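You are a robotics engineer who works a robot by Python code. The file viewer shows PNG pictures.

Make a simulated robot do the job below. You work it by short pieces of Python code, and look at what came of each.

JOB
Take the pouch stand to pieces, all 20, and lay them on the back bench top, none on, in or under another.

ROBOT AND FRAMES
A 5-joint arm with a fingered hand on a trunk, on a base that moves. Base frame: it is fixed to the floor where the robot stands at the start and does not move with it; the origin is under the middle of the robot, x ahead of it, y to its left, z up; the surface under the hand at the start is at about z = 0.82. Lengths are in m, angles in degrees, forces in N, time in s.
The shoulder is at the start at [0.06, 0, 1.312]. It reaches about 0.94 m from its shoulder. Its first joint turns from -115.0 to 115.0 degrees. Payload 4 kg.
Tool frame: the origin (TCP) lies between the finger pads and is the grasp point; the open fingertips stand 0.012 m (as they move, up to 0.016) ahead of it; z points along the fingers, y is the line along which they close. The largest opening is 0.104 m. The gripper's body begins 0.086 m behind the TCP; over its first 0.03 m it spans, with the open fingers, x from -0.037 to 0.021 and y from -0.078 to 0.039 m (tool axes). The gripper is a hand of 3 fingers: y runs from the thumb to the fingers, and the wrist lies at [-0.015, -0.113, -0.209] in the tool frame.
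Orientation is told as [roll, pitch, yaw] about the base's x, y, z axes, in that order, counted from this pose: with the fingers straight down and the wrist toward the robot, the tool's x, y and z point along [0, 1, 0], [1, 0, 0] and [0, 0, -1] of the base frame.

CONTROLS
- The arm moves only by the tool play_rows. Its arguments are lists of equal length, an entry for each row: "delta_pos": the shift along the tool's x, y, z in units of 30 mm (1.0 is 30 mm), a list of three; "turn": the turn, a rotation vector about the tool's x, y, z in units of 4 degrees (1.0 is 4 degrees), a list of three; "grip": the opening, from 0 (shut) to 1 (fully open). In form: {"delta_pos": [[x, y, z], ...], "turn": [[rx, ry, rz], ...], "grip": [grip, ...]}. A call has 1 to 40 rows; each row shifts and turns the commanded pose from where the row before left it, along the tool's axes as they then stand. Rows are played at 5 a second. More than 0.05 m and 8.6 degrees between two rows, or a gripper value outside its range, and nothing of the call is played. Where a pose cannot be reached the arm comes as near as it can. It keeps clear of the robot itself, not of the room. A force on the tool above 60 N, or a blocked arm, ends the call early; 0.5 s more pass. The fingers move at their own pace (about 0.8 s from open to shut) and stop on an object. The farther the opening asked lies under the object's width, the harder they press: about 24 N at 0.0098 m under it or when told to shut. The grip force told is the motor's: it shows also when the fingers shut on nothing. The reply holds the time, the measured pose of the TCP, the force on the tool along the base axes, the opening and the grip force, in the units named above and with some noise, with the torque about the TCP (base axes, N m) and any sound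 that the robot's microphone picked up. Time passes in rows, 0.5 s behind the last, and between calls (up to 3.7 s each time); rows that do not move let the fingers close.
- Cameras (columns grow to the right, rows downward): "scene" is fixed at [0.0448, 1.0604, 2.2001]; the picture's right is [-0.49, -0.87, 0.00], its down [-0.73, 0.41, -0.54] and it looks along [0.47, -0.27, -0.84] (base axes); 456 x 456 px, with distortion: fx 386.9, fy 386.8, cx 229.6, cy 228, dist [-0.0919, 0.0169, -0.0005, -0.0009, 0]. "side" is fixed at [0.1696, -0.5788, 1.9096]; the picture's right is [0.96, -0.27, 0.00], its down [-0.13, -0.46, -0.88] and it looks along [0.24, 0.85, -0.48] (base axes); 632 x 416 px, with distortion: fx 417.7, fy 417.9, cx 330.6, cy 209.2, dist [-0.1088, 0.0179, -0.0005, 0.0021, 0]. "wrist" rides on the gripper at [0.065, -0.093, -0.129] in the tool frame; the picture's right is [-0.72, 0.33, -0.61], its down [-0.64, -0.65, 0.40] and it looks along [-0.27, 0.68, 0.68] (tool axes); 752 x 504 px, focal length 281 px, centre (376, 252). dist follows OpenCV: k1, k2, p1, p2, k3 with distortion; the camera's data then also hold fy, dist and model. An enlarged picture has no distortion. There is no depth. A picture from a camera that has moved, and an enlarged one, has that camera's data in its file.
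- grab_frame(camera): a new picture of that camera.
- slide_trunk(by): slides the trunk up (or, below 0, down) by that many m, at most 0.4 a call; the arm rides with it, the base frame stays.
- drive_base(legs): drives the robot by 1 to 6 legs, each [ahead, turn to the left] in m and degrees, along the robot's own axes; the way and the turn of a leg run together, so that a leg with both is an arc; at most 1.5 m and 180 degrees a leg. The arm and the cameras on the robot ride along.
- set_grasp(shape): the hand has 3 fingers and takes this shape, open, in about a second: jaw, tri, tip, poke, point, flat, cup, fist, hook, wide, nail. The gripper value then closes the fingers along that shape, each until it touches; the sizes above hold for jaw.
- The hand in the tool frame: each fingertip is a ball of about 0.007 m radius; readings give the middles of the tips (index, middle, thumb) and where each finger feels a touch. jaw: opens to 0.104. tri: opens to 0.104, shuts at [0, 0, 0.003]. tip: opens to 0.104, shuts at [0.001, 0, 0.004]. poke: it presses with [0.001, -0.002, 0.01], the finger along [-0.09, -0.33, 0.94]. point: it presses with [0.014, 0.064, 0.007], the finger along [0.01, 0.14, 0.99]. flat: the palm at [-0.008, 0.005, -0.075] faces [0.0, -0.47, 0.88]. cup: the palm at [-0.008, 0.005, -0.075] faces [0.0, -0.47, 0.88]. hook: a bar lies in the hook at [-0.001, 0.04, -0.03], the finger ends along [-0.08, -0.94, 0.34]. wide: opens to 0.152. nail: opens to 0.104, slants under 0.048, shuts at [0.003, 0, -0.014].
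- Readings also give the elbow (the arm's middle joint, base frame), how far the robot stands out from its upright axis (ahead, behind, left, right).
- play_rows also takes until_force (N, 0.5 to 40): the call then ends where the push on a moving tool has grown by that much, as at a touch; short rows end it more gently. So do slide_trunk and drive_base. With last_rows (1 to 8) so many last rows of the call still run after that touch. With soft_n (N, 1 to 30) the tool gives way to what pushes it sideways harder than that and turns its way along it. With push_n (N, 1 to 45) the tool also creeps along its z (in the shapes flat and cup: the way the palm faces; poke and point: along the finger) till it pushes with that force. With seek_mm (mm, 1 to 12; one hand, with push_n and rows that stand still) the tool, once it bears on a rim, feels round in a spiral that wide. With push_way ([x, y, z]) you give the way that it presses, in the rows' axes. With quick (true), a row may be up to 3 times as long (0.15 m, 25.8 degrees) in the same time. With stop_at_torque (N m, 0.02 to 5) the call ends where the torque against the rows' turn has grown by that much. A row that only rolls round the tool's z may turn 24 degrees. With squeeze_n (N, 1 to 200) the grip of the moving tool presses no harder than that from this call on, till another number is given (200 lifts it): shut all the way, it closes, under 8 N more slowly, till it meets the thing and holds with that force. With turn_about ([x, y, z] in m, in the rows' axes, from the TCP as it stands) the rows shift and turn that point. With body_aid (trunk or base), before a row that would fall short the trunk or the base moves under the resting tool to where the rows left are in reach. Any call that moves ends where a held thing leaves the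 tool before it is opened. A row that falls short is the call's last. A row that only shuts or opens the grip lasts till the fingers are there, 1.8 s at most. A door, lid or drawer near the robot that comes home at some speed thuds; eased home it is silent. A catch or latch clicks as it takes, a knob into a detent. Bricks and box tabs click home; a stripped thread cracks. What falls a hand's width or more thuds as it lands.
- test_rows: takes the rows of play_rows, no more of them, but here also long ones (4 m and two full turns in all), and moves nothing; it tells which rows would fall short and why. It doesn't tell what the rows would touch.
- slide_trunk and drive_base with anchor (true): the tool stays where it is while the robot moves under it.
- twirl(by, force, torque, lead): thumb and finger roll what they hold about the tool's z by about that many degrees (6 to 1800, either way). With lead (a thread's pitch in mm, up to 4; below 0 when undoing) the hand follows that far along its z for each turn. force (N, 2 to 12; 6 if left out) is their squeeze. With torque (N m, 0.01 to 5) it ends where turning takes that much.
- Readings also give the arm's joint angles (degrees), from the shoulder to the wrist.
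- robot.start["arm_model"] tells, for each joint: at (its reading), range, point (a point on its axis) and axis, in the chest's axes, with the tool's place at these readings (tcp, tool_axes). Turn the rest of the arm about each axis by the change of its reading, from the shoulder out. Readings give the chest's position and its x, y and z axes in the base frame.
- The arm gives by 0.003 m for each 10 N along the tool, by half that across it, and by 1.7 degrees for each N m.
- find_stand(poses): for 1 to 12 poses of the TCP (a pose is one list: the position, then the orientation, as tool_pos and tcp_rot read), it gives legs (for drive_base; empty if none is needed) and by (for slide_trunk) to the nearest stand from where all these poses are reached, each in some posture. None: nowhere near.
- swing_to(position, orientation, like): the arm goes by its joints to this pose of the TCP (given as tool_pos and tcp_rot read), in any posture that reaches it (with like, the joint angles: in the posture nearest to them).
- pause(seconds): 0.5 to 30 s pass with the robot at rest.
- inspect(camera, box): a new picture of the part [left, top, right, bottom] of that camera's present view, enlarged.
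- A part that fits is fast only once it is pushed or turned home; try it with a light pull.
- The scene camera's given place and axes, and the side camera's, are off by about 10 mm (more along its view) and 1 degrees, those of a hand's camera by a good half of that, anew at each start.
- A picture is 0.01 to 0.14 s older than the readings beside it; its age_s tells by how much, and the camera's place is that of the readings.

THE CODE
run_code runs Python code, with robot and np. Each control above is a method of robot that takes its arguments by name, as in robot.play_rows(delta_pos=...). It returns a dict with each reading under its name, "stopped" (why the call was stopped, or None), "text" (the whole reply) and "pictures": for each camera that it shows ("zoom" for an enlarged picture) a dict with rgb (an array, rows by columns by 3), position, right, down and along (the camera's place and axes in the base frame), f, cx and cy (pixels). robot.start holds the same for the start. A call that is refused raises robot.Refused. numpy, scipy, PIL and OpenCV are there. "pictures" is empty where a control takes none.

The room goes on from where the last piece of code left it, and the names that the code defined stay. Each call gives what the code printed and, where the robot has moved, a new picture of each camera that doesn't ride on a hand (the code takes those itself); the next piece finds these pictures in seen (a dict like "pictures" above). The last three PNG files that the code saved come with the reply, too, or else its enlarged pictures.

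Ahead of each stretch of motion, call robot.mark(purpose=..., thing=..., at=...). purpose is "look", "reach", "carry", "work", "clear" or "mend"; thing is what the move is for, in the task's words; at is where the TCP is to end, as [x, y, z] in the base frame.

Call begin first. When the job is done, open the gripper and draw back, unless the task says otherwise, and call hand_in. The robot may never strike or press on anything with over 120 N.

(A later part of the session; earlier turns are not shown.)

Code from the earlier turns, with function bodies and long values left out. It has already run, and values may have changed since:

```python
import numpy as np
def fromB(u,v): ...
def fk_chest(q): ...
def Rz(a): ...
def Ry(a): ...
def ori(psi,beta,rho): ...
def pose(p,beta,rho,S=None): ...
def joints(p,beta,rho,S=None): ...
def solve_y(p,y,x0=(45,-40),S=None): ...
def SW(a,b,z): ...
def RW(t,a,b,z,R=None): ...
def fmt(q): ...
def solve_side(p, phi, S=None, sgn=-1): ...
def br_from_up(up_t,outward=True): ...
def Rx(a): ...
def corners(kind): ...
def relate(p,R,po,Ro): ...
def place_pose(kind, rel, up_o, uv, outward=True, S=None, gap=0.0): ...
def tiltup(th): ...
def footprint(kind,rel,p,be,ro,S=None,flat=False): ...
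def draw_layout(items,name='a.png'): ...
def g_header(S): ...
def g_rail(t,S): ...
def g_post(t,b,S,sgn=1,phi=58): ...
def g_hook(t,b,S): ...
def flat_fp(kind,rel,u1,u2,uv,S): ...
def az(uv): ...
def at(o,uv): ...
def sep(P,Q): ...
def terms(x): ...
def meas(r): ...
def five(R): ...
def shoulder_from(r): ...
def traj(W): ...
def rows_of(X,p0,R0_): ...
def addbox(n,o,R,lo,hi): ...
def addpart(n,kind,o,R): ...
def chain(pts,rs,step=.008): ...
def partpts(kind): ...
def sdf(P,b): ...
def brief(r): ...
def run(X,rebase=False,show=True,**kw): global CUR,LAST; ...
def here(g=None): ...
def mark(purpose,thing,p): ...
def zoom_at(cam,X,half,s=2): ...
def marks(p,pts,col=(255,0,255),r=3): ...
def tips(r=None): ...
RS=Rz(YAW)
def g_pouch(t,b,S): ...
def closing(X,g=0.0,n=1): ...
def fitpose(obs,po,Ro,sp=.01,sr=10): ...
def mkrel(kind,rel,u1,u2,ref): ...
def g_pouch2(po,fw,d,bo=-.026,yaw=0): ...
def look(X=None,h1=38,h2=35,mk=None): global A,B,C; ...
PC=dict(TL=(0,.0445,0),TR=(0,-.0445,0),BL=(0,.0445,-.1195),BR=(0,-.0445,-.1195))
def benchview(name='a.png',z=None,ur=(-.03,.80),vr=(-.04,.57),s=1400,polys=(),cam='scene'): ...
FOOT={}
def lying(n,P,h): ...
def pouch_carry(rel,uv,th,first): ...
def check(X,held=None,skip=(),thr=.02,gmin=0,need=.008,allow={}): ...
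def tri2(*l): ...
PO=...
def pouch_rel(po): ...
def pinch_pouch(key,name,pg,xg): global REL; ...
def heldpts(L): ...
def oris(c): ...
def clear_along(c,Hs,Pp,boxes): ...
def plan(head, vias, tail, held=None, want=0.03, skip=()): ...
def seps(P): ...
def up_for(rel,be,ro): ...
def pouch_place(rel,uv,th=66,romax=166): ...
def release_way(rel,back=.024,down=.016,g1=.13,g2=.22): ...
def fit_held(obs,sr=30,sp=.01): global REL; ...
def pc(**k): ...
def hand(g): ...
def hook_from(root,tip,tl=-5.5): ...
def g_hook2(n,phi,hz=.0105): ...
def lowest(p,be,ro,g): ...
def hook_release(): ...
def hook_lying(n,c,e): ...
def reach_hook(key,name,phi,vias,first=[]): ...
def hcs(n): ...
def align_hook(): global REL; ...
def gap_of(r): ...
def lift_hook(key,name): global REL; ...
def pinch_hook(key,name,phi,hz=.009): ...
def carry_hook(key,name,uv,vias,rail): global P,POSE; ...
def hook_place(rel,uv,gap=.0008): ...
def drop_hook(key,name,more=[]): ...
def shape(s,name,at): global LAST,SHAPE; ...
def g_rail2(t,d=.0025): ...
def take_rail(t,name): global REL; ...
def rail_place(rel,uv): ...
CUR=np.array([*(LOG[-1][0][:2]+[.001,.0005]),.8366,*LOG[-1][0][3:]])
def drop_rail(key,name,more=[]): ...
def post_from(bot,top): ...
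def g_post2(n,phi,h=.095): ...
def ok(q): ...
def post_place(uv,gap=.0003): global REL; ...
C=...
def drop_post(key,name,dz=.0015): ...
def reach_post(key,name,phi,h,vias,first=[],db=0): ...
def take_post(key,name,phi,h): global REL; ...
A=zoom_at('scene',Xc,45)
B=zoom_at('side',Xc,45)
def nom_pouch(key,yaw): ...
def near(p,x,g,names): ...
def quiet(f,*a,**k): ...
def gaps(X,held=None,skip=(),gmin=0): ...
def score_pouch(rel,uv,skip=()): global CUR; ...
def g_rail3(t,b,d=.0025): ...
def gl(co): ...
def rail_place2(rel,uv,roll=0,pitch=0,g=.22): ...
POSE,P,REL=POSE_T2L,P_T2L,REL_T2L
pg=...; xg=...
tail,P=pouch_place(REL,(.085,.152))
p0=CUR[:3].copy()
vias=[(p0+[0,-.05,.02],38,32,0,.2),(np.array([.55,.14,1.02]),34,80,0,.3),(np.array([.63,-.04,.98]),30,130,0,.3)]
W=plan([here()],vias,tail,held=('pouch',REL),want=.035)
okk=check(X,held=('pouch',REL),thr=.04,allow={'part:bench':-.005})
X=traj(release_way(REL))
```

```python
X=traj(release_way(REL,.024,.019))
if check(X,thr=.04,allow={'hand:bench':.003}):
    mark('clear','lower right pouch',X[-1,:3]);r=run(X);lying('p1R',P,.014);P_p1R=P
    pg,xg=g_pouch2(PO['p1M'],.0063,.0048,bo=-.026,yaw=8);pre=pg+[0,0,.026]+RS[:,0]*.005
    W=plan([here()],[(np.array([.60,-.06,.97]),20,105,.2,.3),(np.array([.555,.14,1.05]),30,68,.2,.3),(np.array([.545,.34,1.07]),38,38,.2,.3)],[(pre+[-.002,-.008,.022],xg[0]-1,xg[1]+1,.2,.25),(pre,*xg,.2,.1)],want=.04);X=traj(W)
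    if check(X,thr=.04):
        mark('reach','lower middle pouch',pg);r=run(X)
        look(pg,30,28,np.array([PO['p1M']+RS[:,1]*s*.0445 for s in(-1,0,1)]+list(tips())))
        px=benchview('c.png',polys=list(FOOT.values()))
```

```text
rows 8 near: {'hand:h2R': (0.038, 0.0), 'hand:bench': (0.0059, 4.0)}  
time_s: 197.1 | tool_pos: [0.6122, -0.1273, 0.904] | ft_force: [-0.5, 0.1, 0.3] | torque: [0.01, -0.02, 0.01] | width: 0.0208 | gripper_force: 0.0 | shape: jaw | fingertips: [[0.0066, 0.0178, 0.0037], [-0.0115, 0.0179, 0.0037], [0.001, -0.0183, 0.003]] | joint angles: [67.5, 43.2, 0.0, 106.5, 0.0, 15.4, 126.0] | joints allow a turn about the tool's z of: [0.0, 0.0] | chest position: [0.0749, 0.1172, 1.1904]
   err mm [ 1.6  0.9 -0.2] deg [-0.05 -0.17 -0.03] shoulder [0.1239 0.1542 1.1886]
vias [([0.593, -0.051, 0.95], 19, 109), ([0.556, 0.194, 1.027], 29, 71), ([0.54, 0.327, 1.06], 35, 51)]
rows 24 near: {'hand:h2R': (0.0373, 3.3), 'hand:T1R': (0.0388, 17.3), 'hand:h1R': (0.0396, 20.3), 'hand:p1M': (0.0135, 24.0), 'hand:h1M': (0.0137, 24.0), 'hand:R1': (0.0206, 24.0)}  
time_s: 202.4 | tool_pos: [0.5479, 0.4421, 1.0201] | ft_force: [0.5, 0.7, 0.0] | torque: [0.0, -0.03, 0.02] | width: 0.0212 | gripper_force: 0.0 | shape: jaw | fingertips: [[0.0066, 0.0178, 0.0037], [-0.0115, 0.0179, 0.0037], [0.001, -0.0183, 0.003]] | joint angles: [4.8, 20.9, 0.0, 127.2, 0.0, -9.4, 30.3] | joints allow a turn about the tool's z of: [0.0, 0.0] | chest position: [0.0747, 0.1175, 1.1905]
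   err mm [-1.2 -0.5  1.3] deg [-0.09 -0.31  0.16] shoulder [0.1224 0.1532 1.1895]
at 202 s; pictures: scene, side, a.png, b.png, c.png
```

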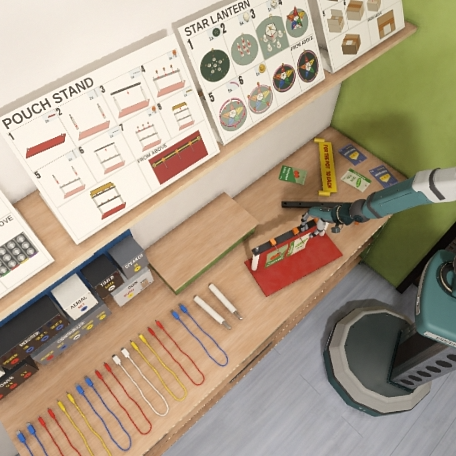

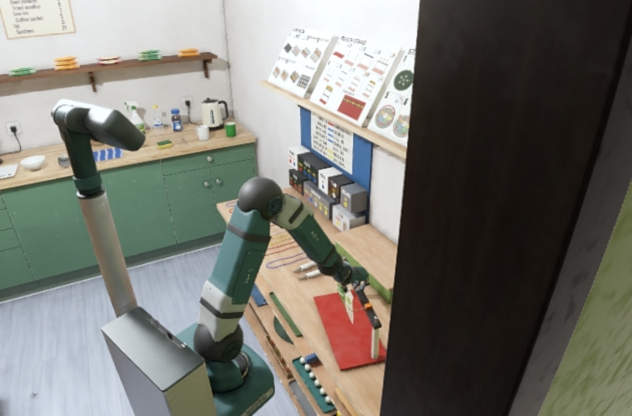

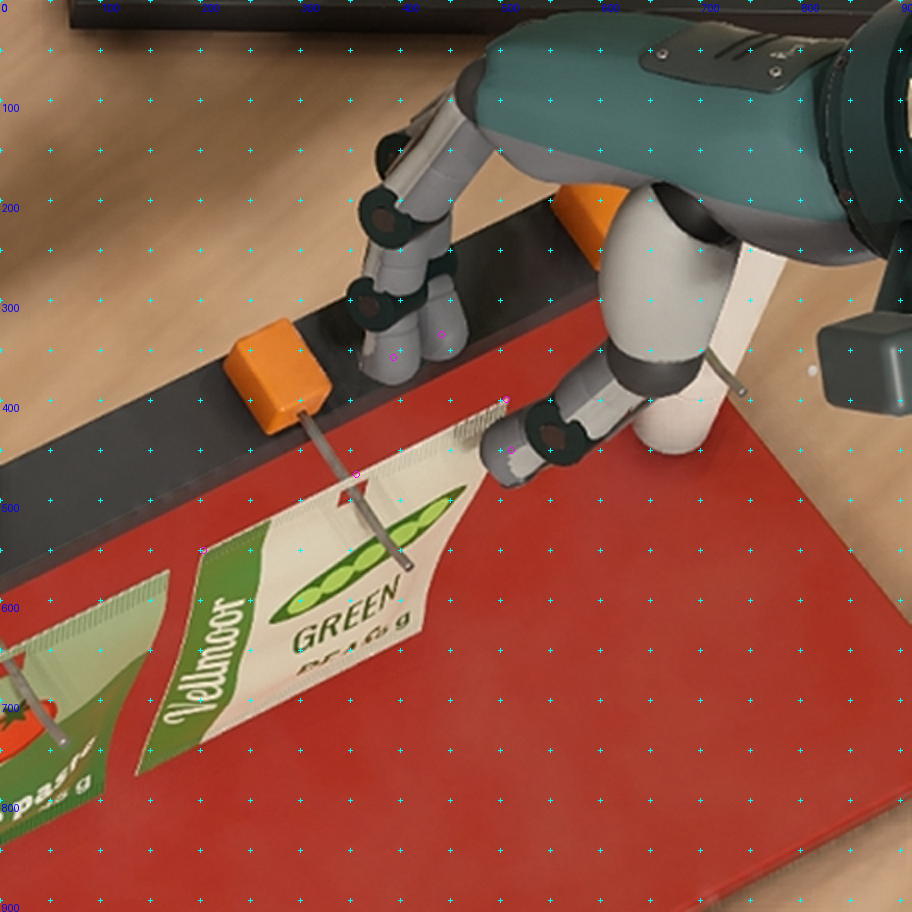

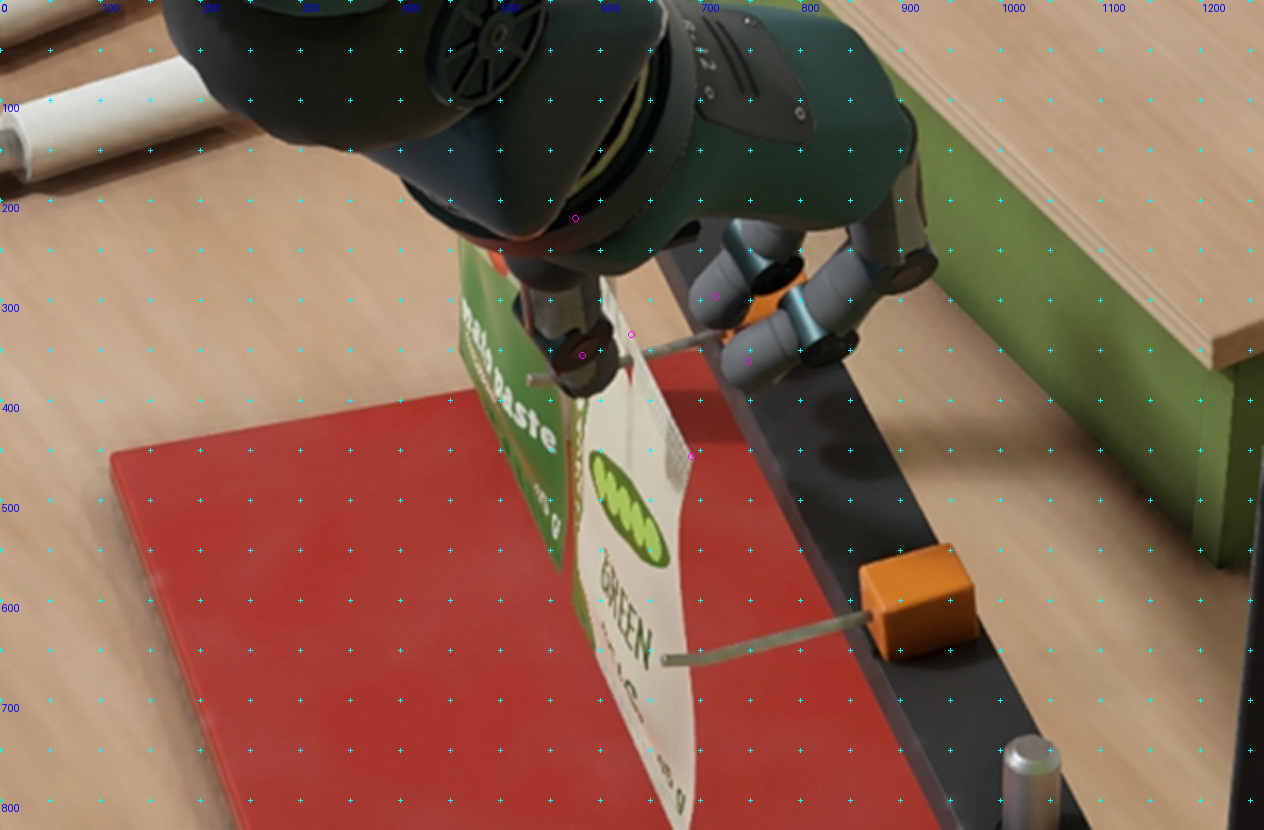

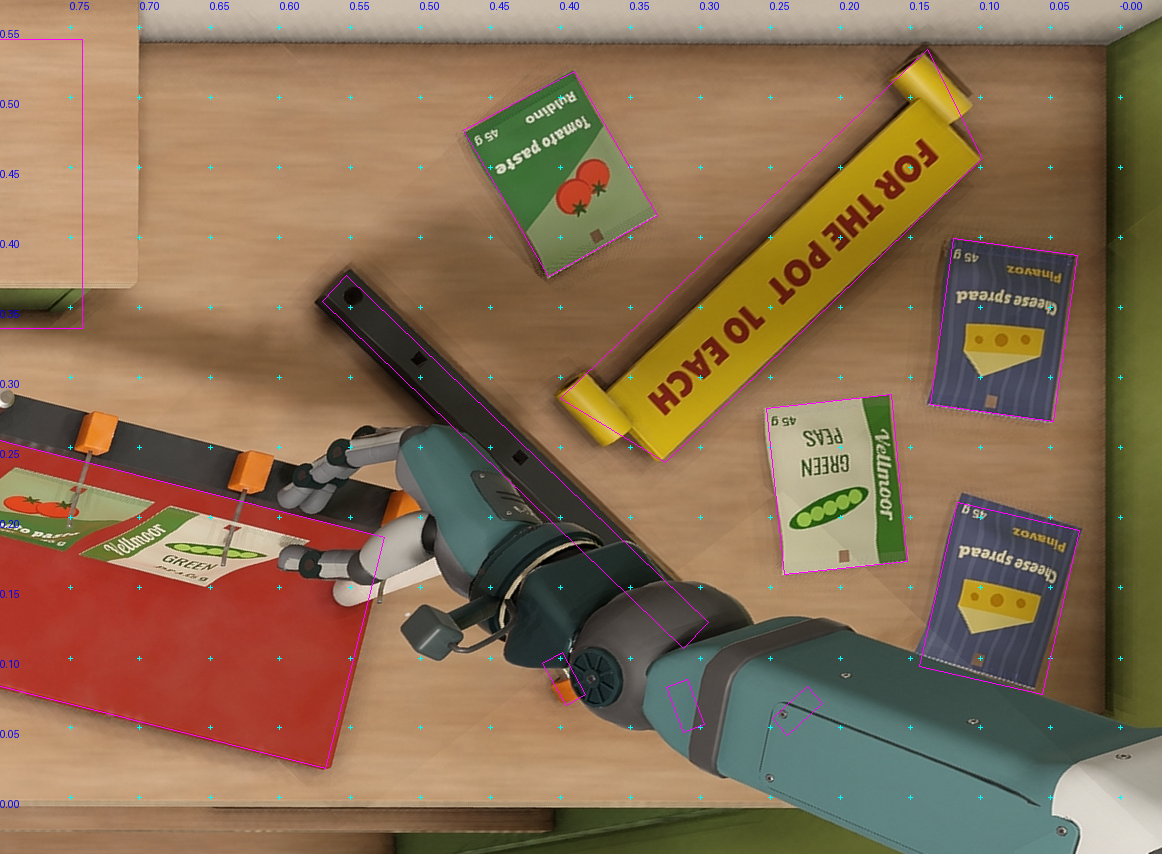

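```python
lying('p1R',[px(961,493),px(1082,527),px(1040,690),px(920,655)],.014)
print(pinch_pouch('p1M','lower middle pouch',pg,xg))
look(CUR[:3]-[0,-.02,.04],35,32,heldpts(list(PC.values())))
```

```text
rows 5 near: {'hand:h1M': (0.0048, 4.0), 'hand:R1': (0.0008, 5.0)}  
time_s: 205.1 | tool_pos: [0.5438, 0.4411, 0.9923] | ft_force: [0.0, 0.0, -0.2] | torque: [0.0, 0.04, -0.01] | width: 0.0004 | gripper_force: 16.4 | shape: jaw | fingertips: [[0.0052, 0.0043, 0.0044], [-0.0106, 0.0047, 0.0028], [0.0009, -0.0081, 0.0022]] | touch: [[0.0061, -0.0004, 0.0026], [-0.0105, -0.0013, 0.0028], [0.0, -0.0033, 0.0017]] | joint angles: [4.5, 24.5, 0.0, 128.1, 0.0, -14.0, 30.5] | joints allow a turn about the tool's z of: [0.0, 0.0] | chest position: [0.0747, 0.1175, 1.1904]
   err mm [-0.3 -1.6 -0.5] deg [ 0.1  -0.19 -0.13] shoulder [0.1229 0.1518 1.1882]
time_s: 206.7 | tool_pos: [0.5103, 0.4412, 0.9941] | ft_force: [1.0, -0.4, -0.4] | torque: [-0.03, 0.0, -0.01] | width: 0.0002 | gripper_force: 16.0 | shape: jaw | fingertips: [[0.0052, 0.0043, 0.0044], [-0.0121, 0.004, 0.0041], [0.0009, -0.0081, 0.0022]] | touch: [[0.0063, 0.0, 0.0025], [-0.0104, -0.0014, 0.0033], [-0.0007, -0.0032, 0.003]] | joint angles: [2.4, 21.6, 0.0, 133.3, 0.0, -16.3, 30.3] | joints allow a turn about the tool's z of: [0.0, 0.0] | chest position: [0.0747, 0.1176, 1.1904]
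   err mm [ 0.2 -1.9 -0.7] deg [ 0.12 -0.28 -0.07] shoulder [0.1231 0.1516 1.1892]
True
at 207 s; pictures: scene, side, a.png, b.png, c.png
```

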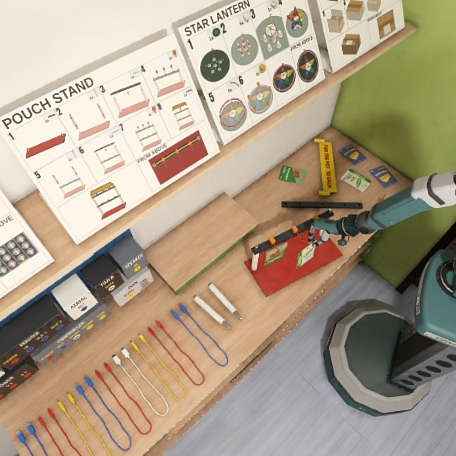

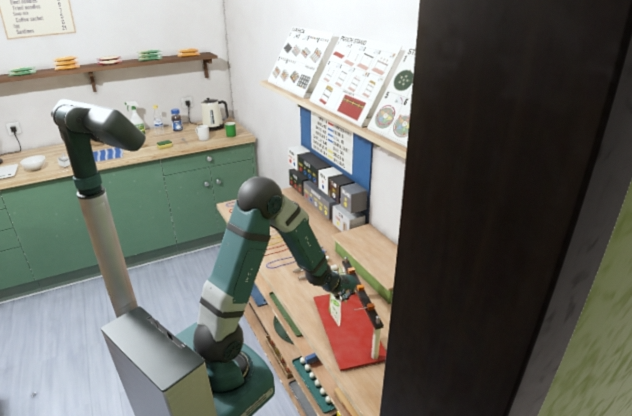

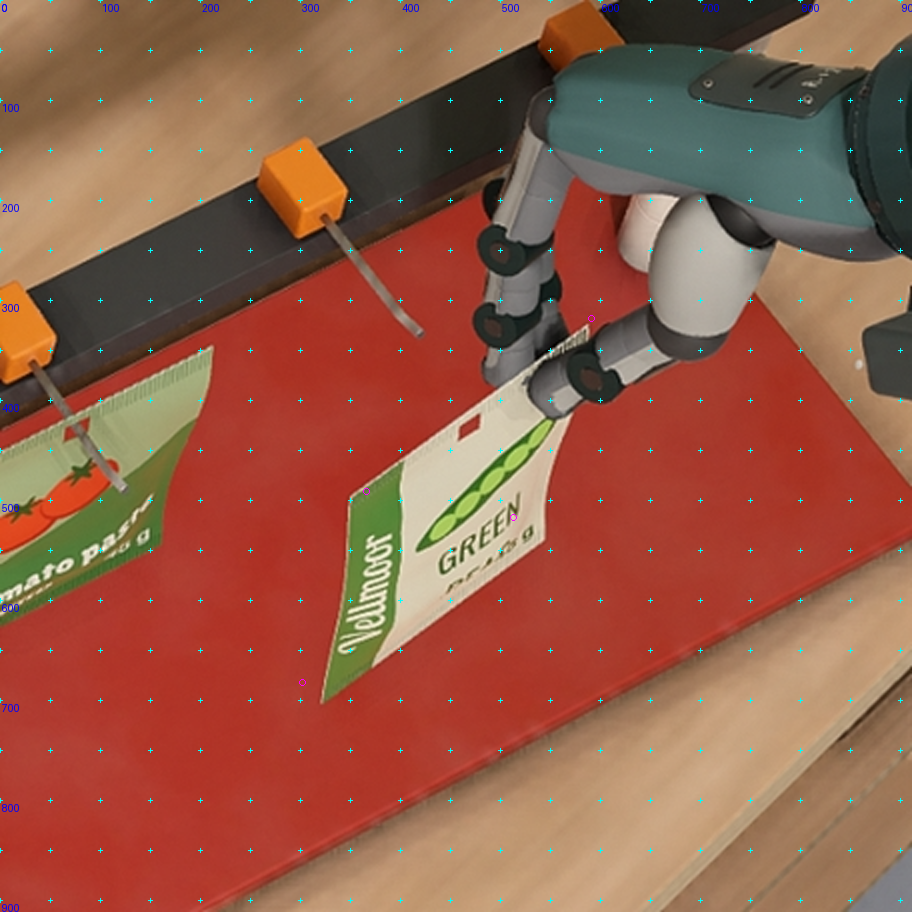

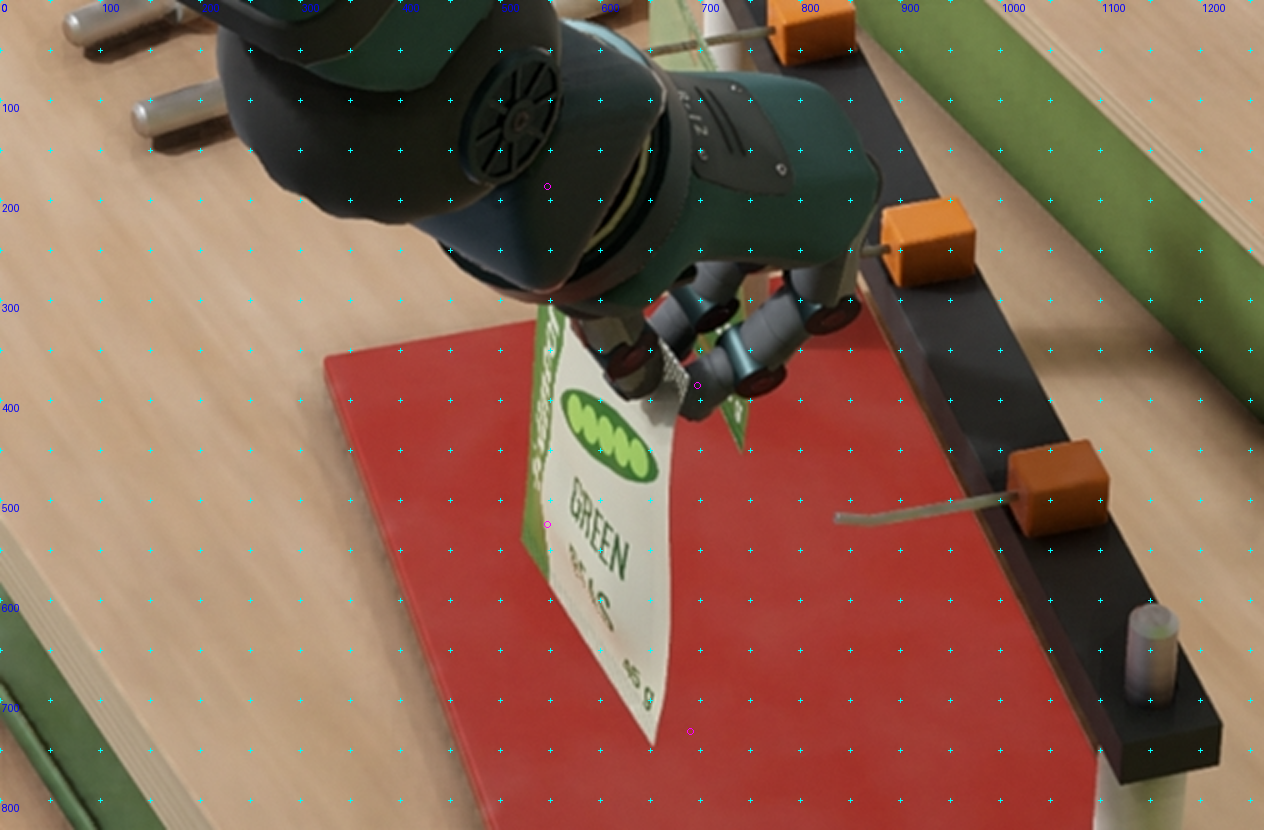

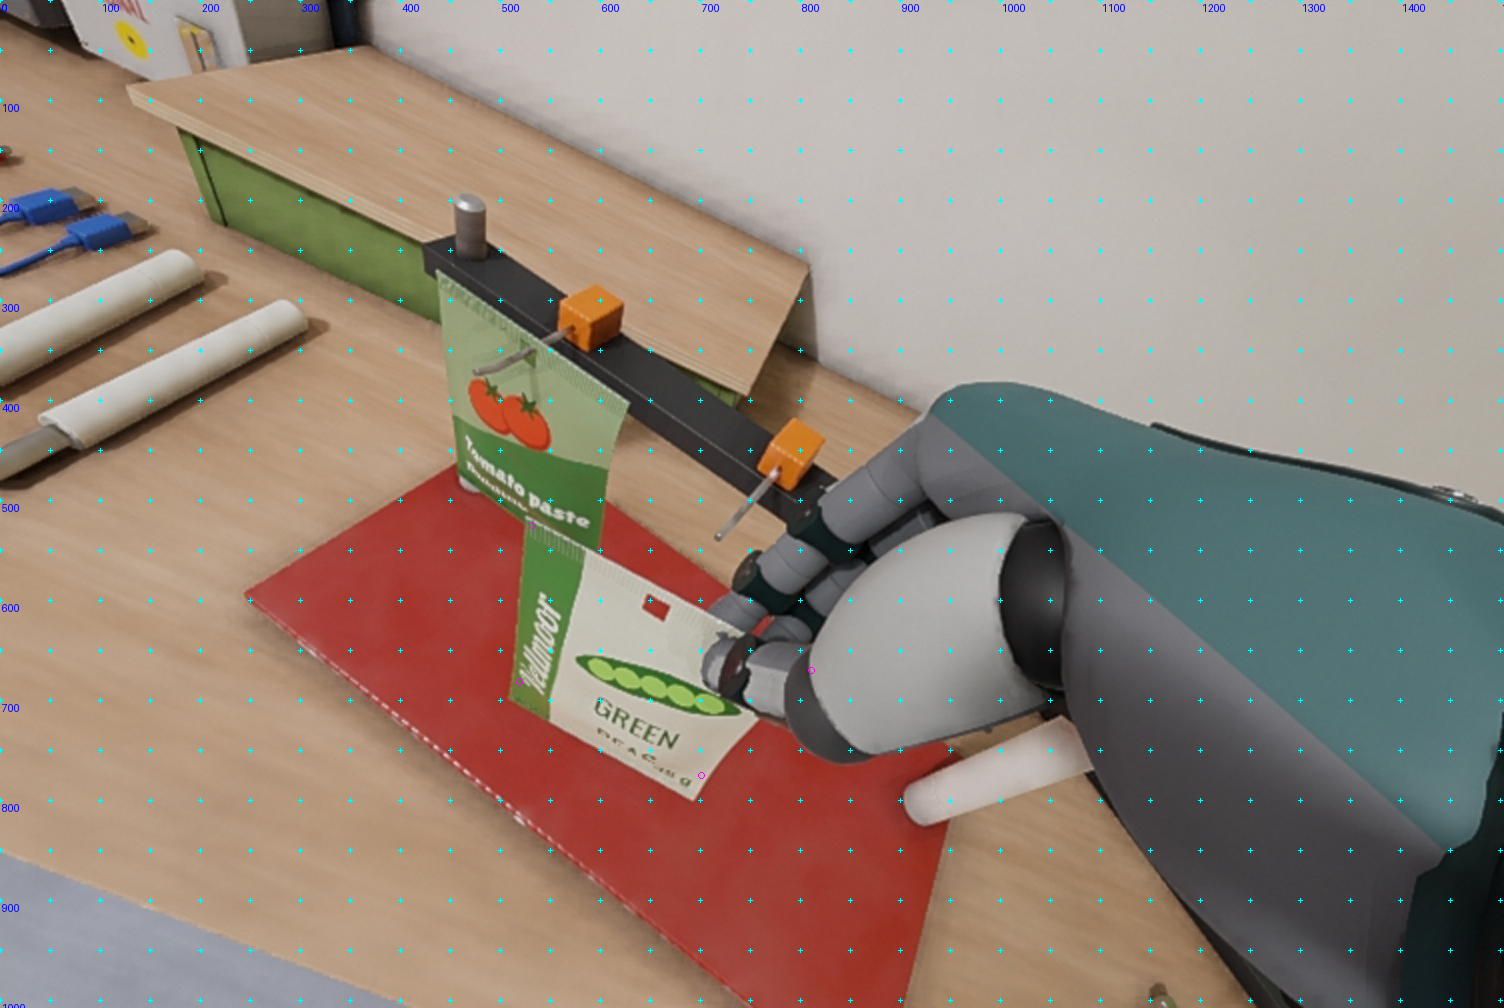

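```python
fit_held(pc(TL=(A,(350,497),C,(526,519)),TR=(A,(588,324),B,(689,382)),BL=(A,(321,704),B,(521,541),C,(510,700)),BR=(A,(545,541),B,(654,745),C,(694,801))))
for uv in[(.635,.44),(.645,.44),(.65,.435),(.645,.43)]: score_pouch(REL,uv)
tail,P=pouch_place(REL,(.643,.438))
p0=CUR[:3].copy()
vias=[(p0+[-.005,-.005,.07],38,42,0,.2),(np.array([.58,.43,1.14]),32,80,0,.3),(np.array([.74,.42,1.08]),30,125,0,.3)]
W=plan([here()],vias,tail,held=('pouch',REL),want=.035);X=traj(W)
okk=check(X,held=('pouch',REL),thr=.04,allow={'part:bench':-.005});print(okk);print(X.round(3))
```

```text
shift mm [ 0.3  3.  -1.2] turn [-2.6  4.6 -2.2] res mm [ 0.4 -0.2  0.6  0.4 -0.4  0.6 -0.1 -0.8  0.3 -0.3  0.5 -0.1  0.1  0.6 -0.8 -0.2 -0.1 -0.1 -0.6  0.3]
[0.0284 0.0008 0.0063] [[-0.07, 0.93, 0.36], [1.0, 0.04, 0.09], [0.07, 0.37, -0.93]]
(0.635, 0.44) {'part:riser': 0.029, 'hand:R2': 0.003} {'R2': 0.037, 'riser': 0.037} v 0.361 0.508
(0.645, 0.44) {'part:riser': 0.019, 'hand:R2': 0.008} {'riser': 0.027} v 0.361 0.508
(0.65, 0.435) {'part:riser': 0.014, 'hand:R2': 0.01} {'riser': 0.022} v 0.357 0.503
(0.645, 0.43) {'part:riser': 0.019, 'hand:R2': 0.008} {'R2': 0.038, 'riser': 0.027} v 0.352 0.498
place [0.8044 0.4229 0.8692] 29 154 up [-0.91 -0.    0.41] [[0.562, 0.427], [0.621, 0.359], [0.712, 0.438], [0.653, 0.506]] {'H': 0.215, 'p2R': 0.442, 'p2M': 0.331, 'p2L': 0.105, 'h2R': 0.48, 'h2M': 0.409, 'h2L': 0.332, 'base': 0.145, 'R2': 0.042, 'cable': 0.468, 'riser': 0.029, 'T2R': 0.418, 'T2L': 0.328, 'p1R': 0.487}
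vias [([0.504, 0.439, 1.077], 35, 52), ([0.576, 0.452, 1.139], 32, 79), ([0.783, 0.404, 0.975], 29, 133)]
rows 23 near: {'hand:h1M': (0.0102, 0.0), 'part:h1M': (0.0147, 0.7), 'part:p1L': (0.0348, 6.0), 'hand:R1': (0.0254, 0.0), 'part:h1L': (0.034, 5.7), 'part:R1': (0.0342, 11.0), 'part:riser': (0.0208, 19.0), 'part:wall': (0.0322, 22.0), 'part:bench': (-0.003, 23.0), 'hand:bench': (0.0104, 23.0), 'hand:R2': (0.0284, 23.0)}  
True
[[  0.51    0.443   0.995  41.175  30.521   0.   ]
 [  0.508   0.442   1.008  40.115  33.525   0.   ]
 [  0.505   0.44    1.033  38.165  39.395   0.   ]
 [  0.504   0.439   1.058  36.288  45.985   0.   ]
 [  0.504   0.439   1.078  34.915  52.519   0.   ]
 [  0.511   0.441   1.098  33.924  59.017   0.   ]
 [  0.528   0.445   1.117  33.107  65.479   0.   ]
 [  0.55    0.449   1.131  32.432  71.88    0.   ]
 [  0.572   0.452   1.138  31.861  78.196   0.   ]
 [  0.593   0.45    1.136  31.383  84.352   0.   ]
 [  0.617   0.446   1.127  31.007  90.29    0.   ]
 [  0.642   0.44    1.112  30.7    96.09    0.   ]
 [  0.669   0.433   1.093  30.431 101.835   0.   ]
 [  0.696   0.425   1.071  30.166 107.607   0.   ]
 [  0.722   0.417   1.047  29.875 113.49    0.   ]
 [  0.746   0.41    1.022  29.523 119.566   0.   ]
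 [  0.766   0.406   0.998  29.08  125.92    0.   ]
 [  0.783   0.404   0.975  28.511 132.632   0.   ]
 [  0.796   0.413   0.952  27.165 141.069   0.   ]
 [  0.805   0.425   0.929  25.817 148.583   0.   ]
 [  0.806   0.426   0.909  25.898 151.372   0.   ]
 [  0.805   0.425   0.89   26.589 153.299   0.   ]
 [  0.805   0.424   0.876  27.84  154.227   0.   ]
 [  0.804   0.423   0.869  28.758 154.355   0.   ]]
at 207 s; pictures: none, as the robot has not moved
```

```python
tail,P=pouch_place(REL,(.646,.438))
W=plan([here()],vias,tail,held=('pouch',REL),want=.035);X=traj(W)
if check(X,held=('pouch',REL),thr=.04,allow={'part:bench':-.005}):
    mark('carry','lower middle pouch',X[-1,:3]);r=run(X)
    look(None,35,32,heldpts(list(PC.values())))
    X=traj(release_way(REL));print(check(X,thr=.04,allow={'hand:bench':.003}))
```

```text
place [0.8038 0.4256 0.8692] 29 154 up [-0.91 -0.    0.41] [[0.565, 0.428], [0.624, 0.36], [0.715, 0.438], [0.656, 0.506]] {'H': 0.218, 'p2R': 0.445, 'p2M': 0.334, 'p2L': 0.108, 'h2R': 0.482, 'h2M': 0.411, 'h2L': 0.334, 'base': 0.144, 'R2': 0.044, 'cable': 0.465, 'riser': 0.026, 'T2R': 0.415, 'T2L': 0.325, 'p1R': 0.49}
vias [([0.504, 0.439, 1.078], 35, 52), ([0.578, 0.452, 1.139], 31, 80), ([0.78, 0.405, 0.979], 29, 131)]
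rows 23 near: {'hand:h1M': (0.0102, 0.0), 'part:h1M': (0.0147, 0.7), 'part:p1L': (0.0346, 6.3), 'hand:R1': (0.0254, 0.0), 'part:h1L': (0.034, 5.7), 'part:R1': (0.0346, 11.0), 'part:riser': (0.0178, 19.0), 'part:wall': (0.0323, 23.0), 'part:bench': (-0.003, 23.0), 'hand:bench': (0.0104, 23.0), 'hand:R2': (0.0306, 23.0)}  
time_s: 212.0 | tool_pos: [0.8036, 0.4255, 0.8703] | ft_force: [0.0, 0.2, -0.7] | torque: [-0.02, 0.03, 0.03] | width: 0.0002 | gripper_force: 16.0 | shape: jaw | fingertips: [[0.0052, 0.0043, 0.0044], [-0.0114, 0.0035, 0.0049], [0.0009, -0.0081, 0.0022]] | touch: [[0.0057, 0.0002, 0.0036], [-0.0109, -0.0006, 0.0027], [-0.0002, -0.0035, 0.0022]] | joint angles: [13.8, 64.9, 0.0, 73.8, 0.0, 12.4, 154.4] | joints allow a turn about the tool's z of: [0.0, 0.0] | chest position: [0.0748, 0.1175, 1.1905]
   err mm [-0.2 -0.1  1.1] deg [ 0.03 -0.14 -0.21] shoulder [0.1236 0.1527 1.1894]
rows 8 near: {'hand:bench': (0.0024, 4.0), 'hand:R2': (0.0081, 4.7)}  TOO NEAR {'hand:bench': (0.0024, 4.0)}
False
at 212 s; pictures: scene, side, a.png, b.png, c.png
```

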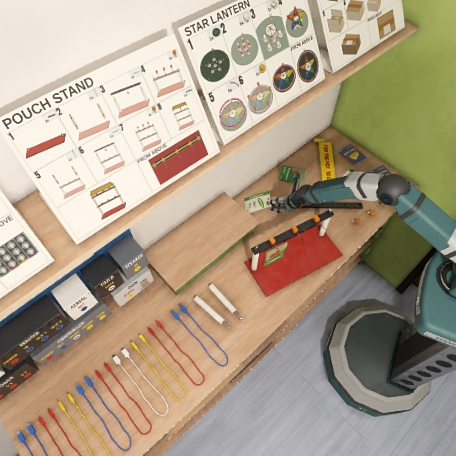

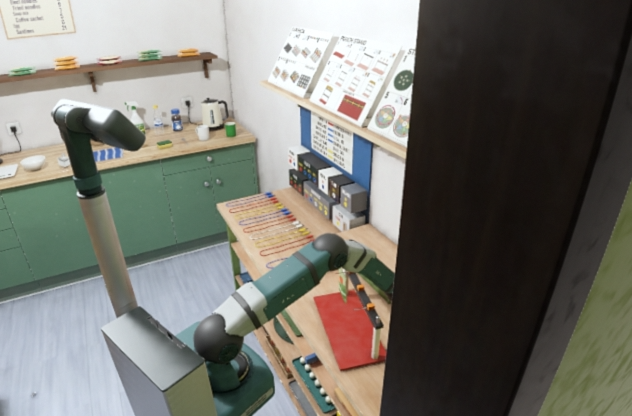

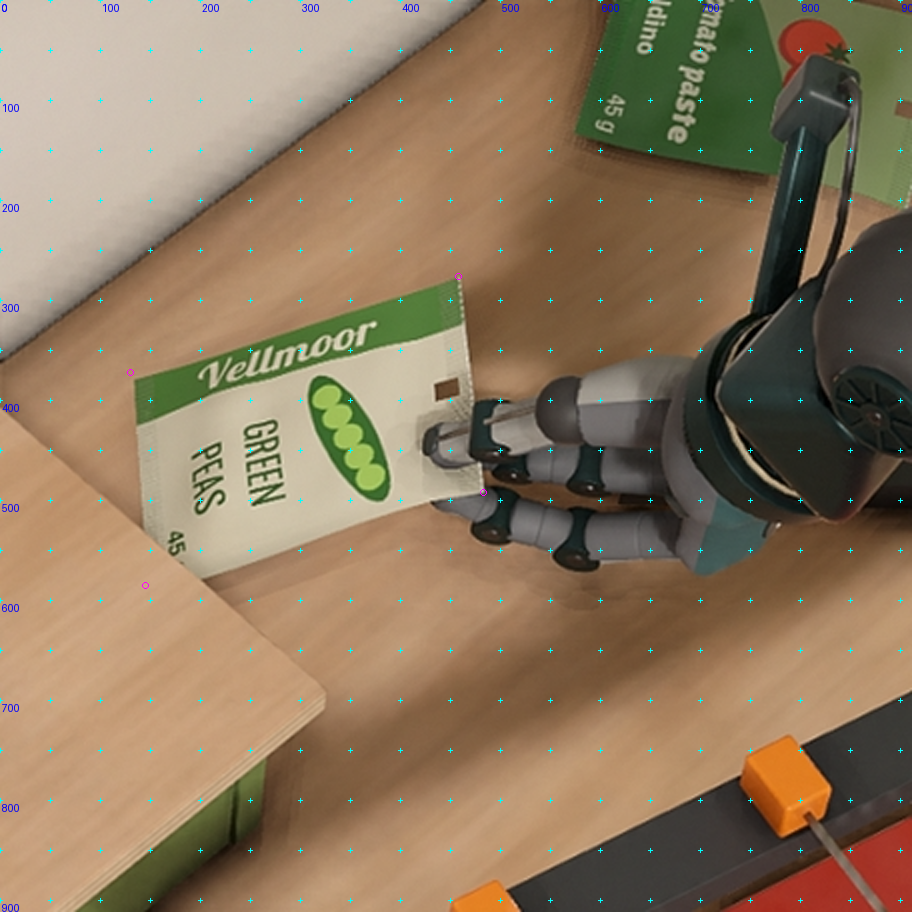

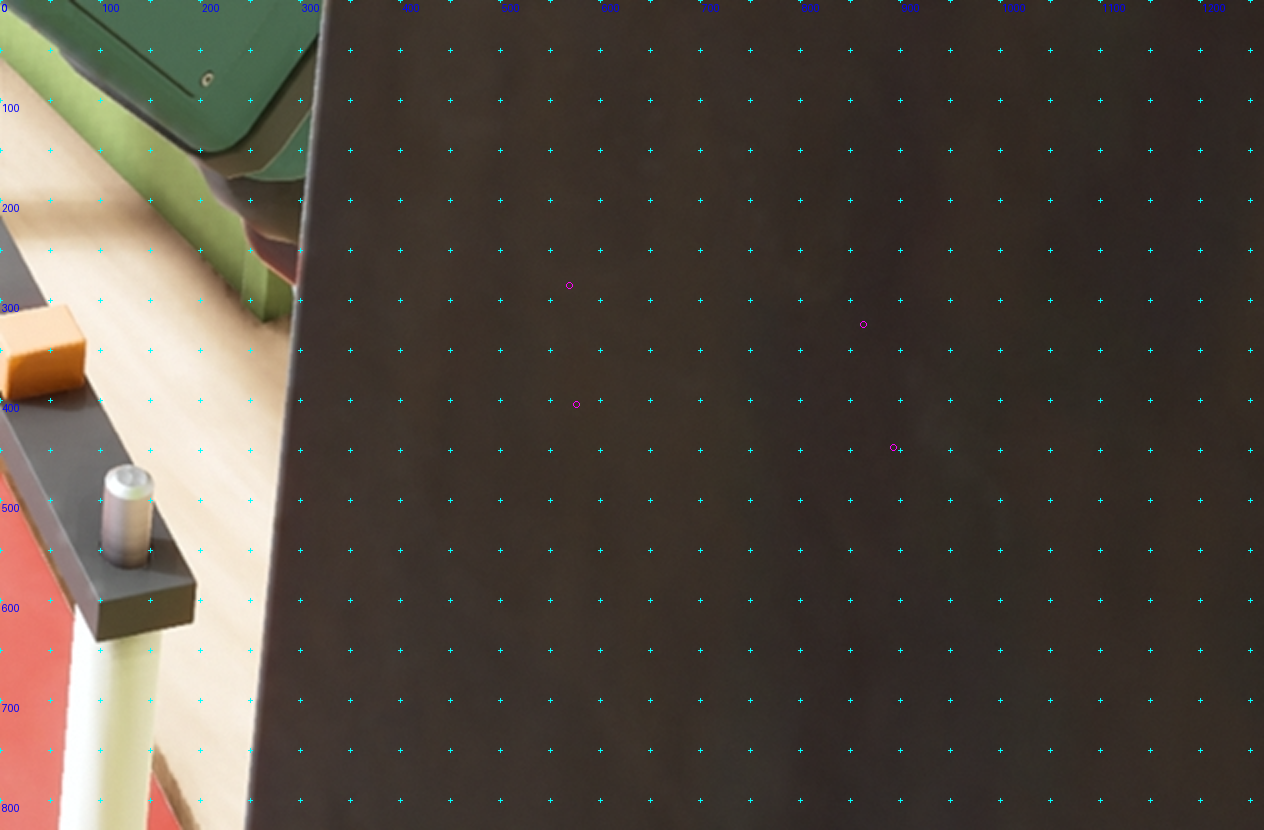

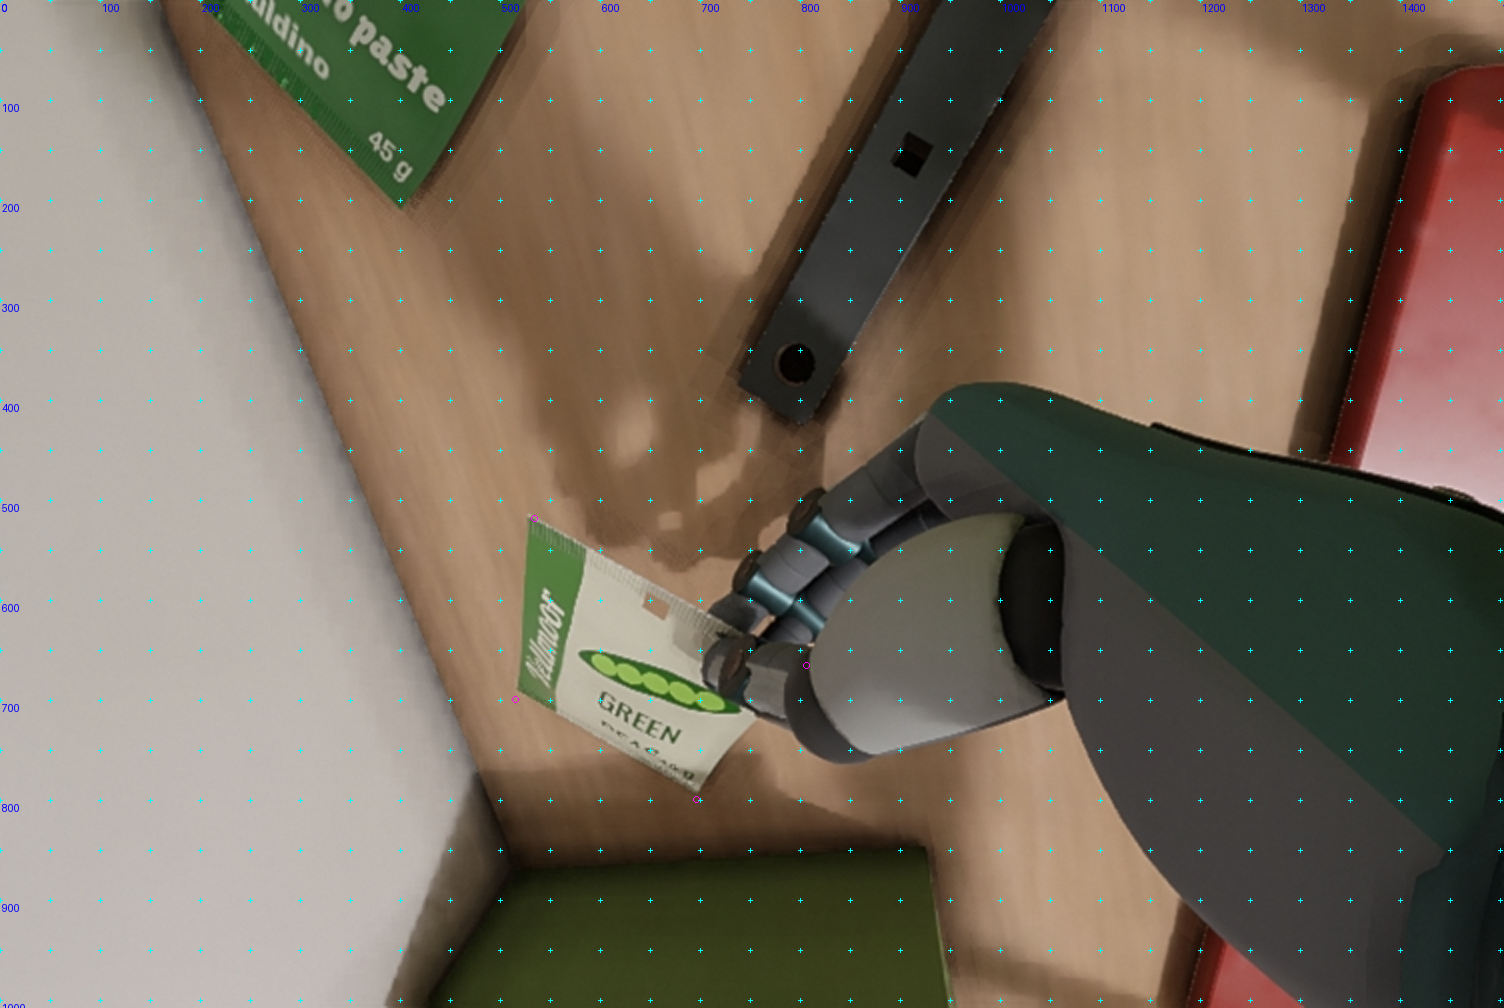

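```python
X=traj(release_way(REL,.024,.0148))
if check(X,thr=.04,allow={'hand:bench':.003}):
    mark('clear','lower middle pouch',X[-1,:3]);r=run(X);lying('p1M',P,.014)
    pg,xg=g_pouch2(PO['p1L'],.0066,.0045,bo=-.026,yaw=12);pre=pg+[0,0,.027]+RS[:,0]*.005
    W=plan([here()],[(np.array([.73,.43,.98]),22,96,.2,.3),(np.array([.65,.48,1.07]),33,66,.2,.3)],[(pre+[.006,-.003,.025],xg[0]-1,xg[1]+3,.2,.25),(pre,*xg,.2,.1)],want=.04);X=traj(W)
    if check(X,thr=.04):
        mark('reach','lower left pouch',pg);r=run(X)
        look(pg,30,28,np.array([PO['p1L']+RS[:,1]*s*.0445 for s in(-1,0,1)]+list(tips())))
        px=benchview('c.png',ur=(.4,1.23),polys=list(FOOT.values()))
```

```text
rows 8 near: {'hand:bench': (0.0035, 4.0), 'hand:R2': (0.0091, 4.7)}  
time_s: 214.0 | tool_pos: [0.7843, 0.3844, 0.8998] | ft_force: [0.1, 1.0, 0.5] | torque: [-0.05, -0.01, -0.03] | width: 0.0228 | gripper_force: 0.1 | shape: jaw | fingertips: [[0.0063, 0.0175, 0.0033], [-0.011, 0.018, 0.0042], [0.0002, -0.0193, 0.003]] | joint angles: [18.3, 60.0, 0.0, 72.4, 0.0, 29.5, 114.1] | joints allow a turn about the tool's z of: [0.0, 0.0] | chest position: [0.0746, 0.1174, 1.1904]
   err mm [ 0.7 -2.2  0.6] deg [ 0.02 -0.46 -0.01] shoulder [0.1237 0.1522 1.1888]
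vias [([0.719, 0.442, 0.959], 25, 90), ([0.578, 0.529, 1.046], 40, 46)]
rows 17 near: {'hand:h1M': (0.0386, 10.0), 'hand:R1': (0.0196, 17.0), 'hand:h1L': (0.014, 17.0), 'hand:p1L': (0.0139, 17.0)}  
time_s: 217.8 | tool_pos: [0.5507, 0.5395, 1.0191] | ft_force: [0.2, -0.6, 1.1] | torque: [0.02, -0.02, 0.02] | width: 0.0221 | gripper_force: 0.0 | shape: jaw | fingertips: [[0.0062, 0.0171, 0.0042], [-0.011, 0.018, 0.0042], [0.0002, -0.0193, 0.003]] | joint angles: [-3.4, 28.2, 0.0, 116.4, 0.0, -7.8, 36.2] | joints allow a turn about the tool's z of: [0.0, 0.0] | chest position: [0.0747, 0.1176, 1.1905]
   err mm [ 0.7 -2.4  0.7] deg [ 0.17 -0.07 -0.21] shoulder [0.1233 0.1518 1.19  ]
at 218 s; pictures: scene, side, a.png, b.png, c.png
```

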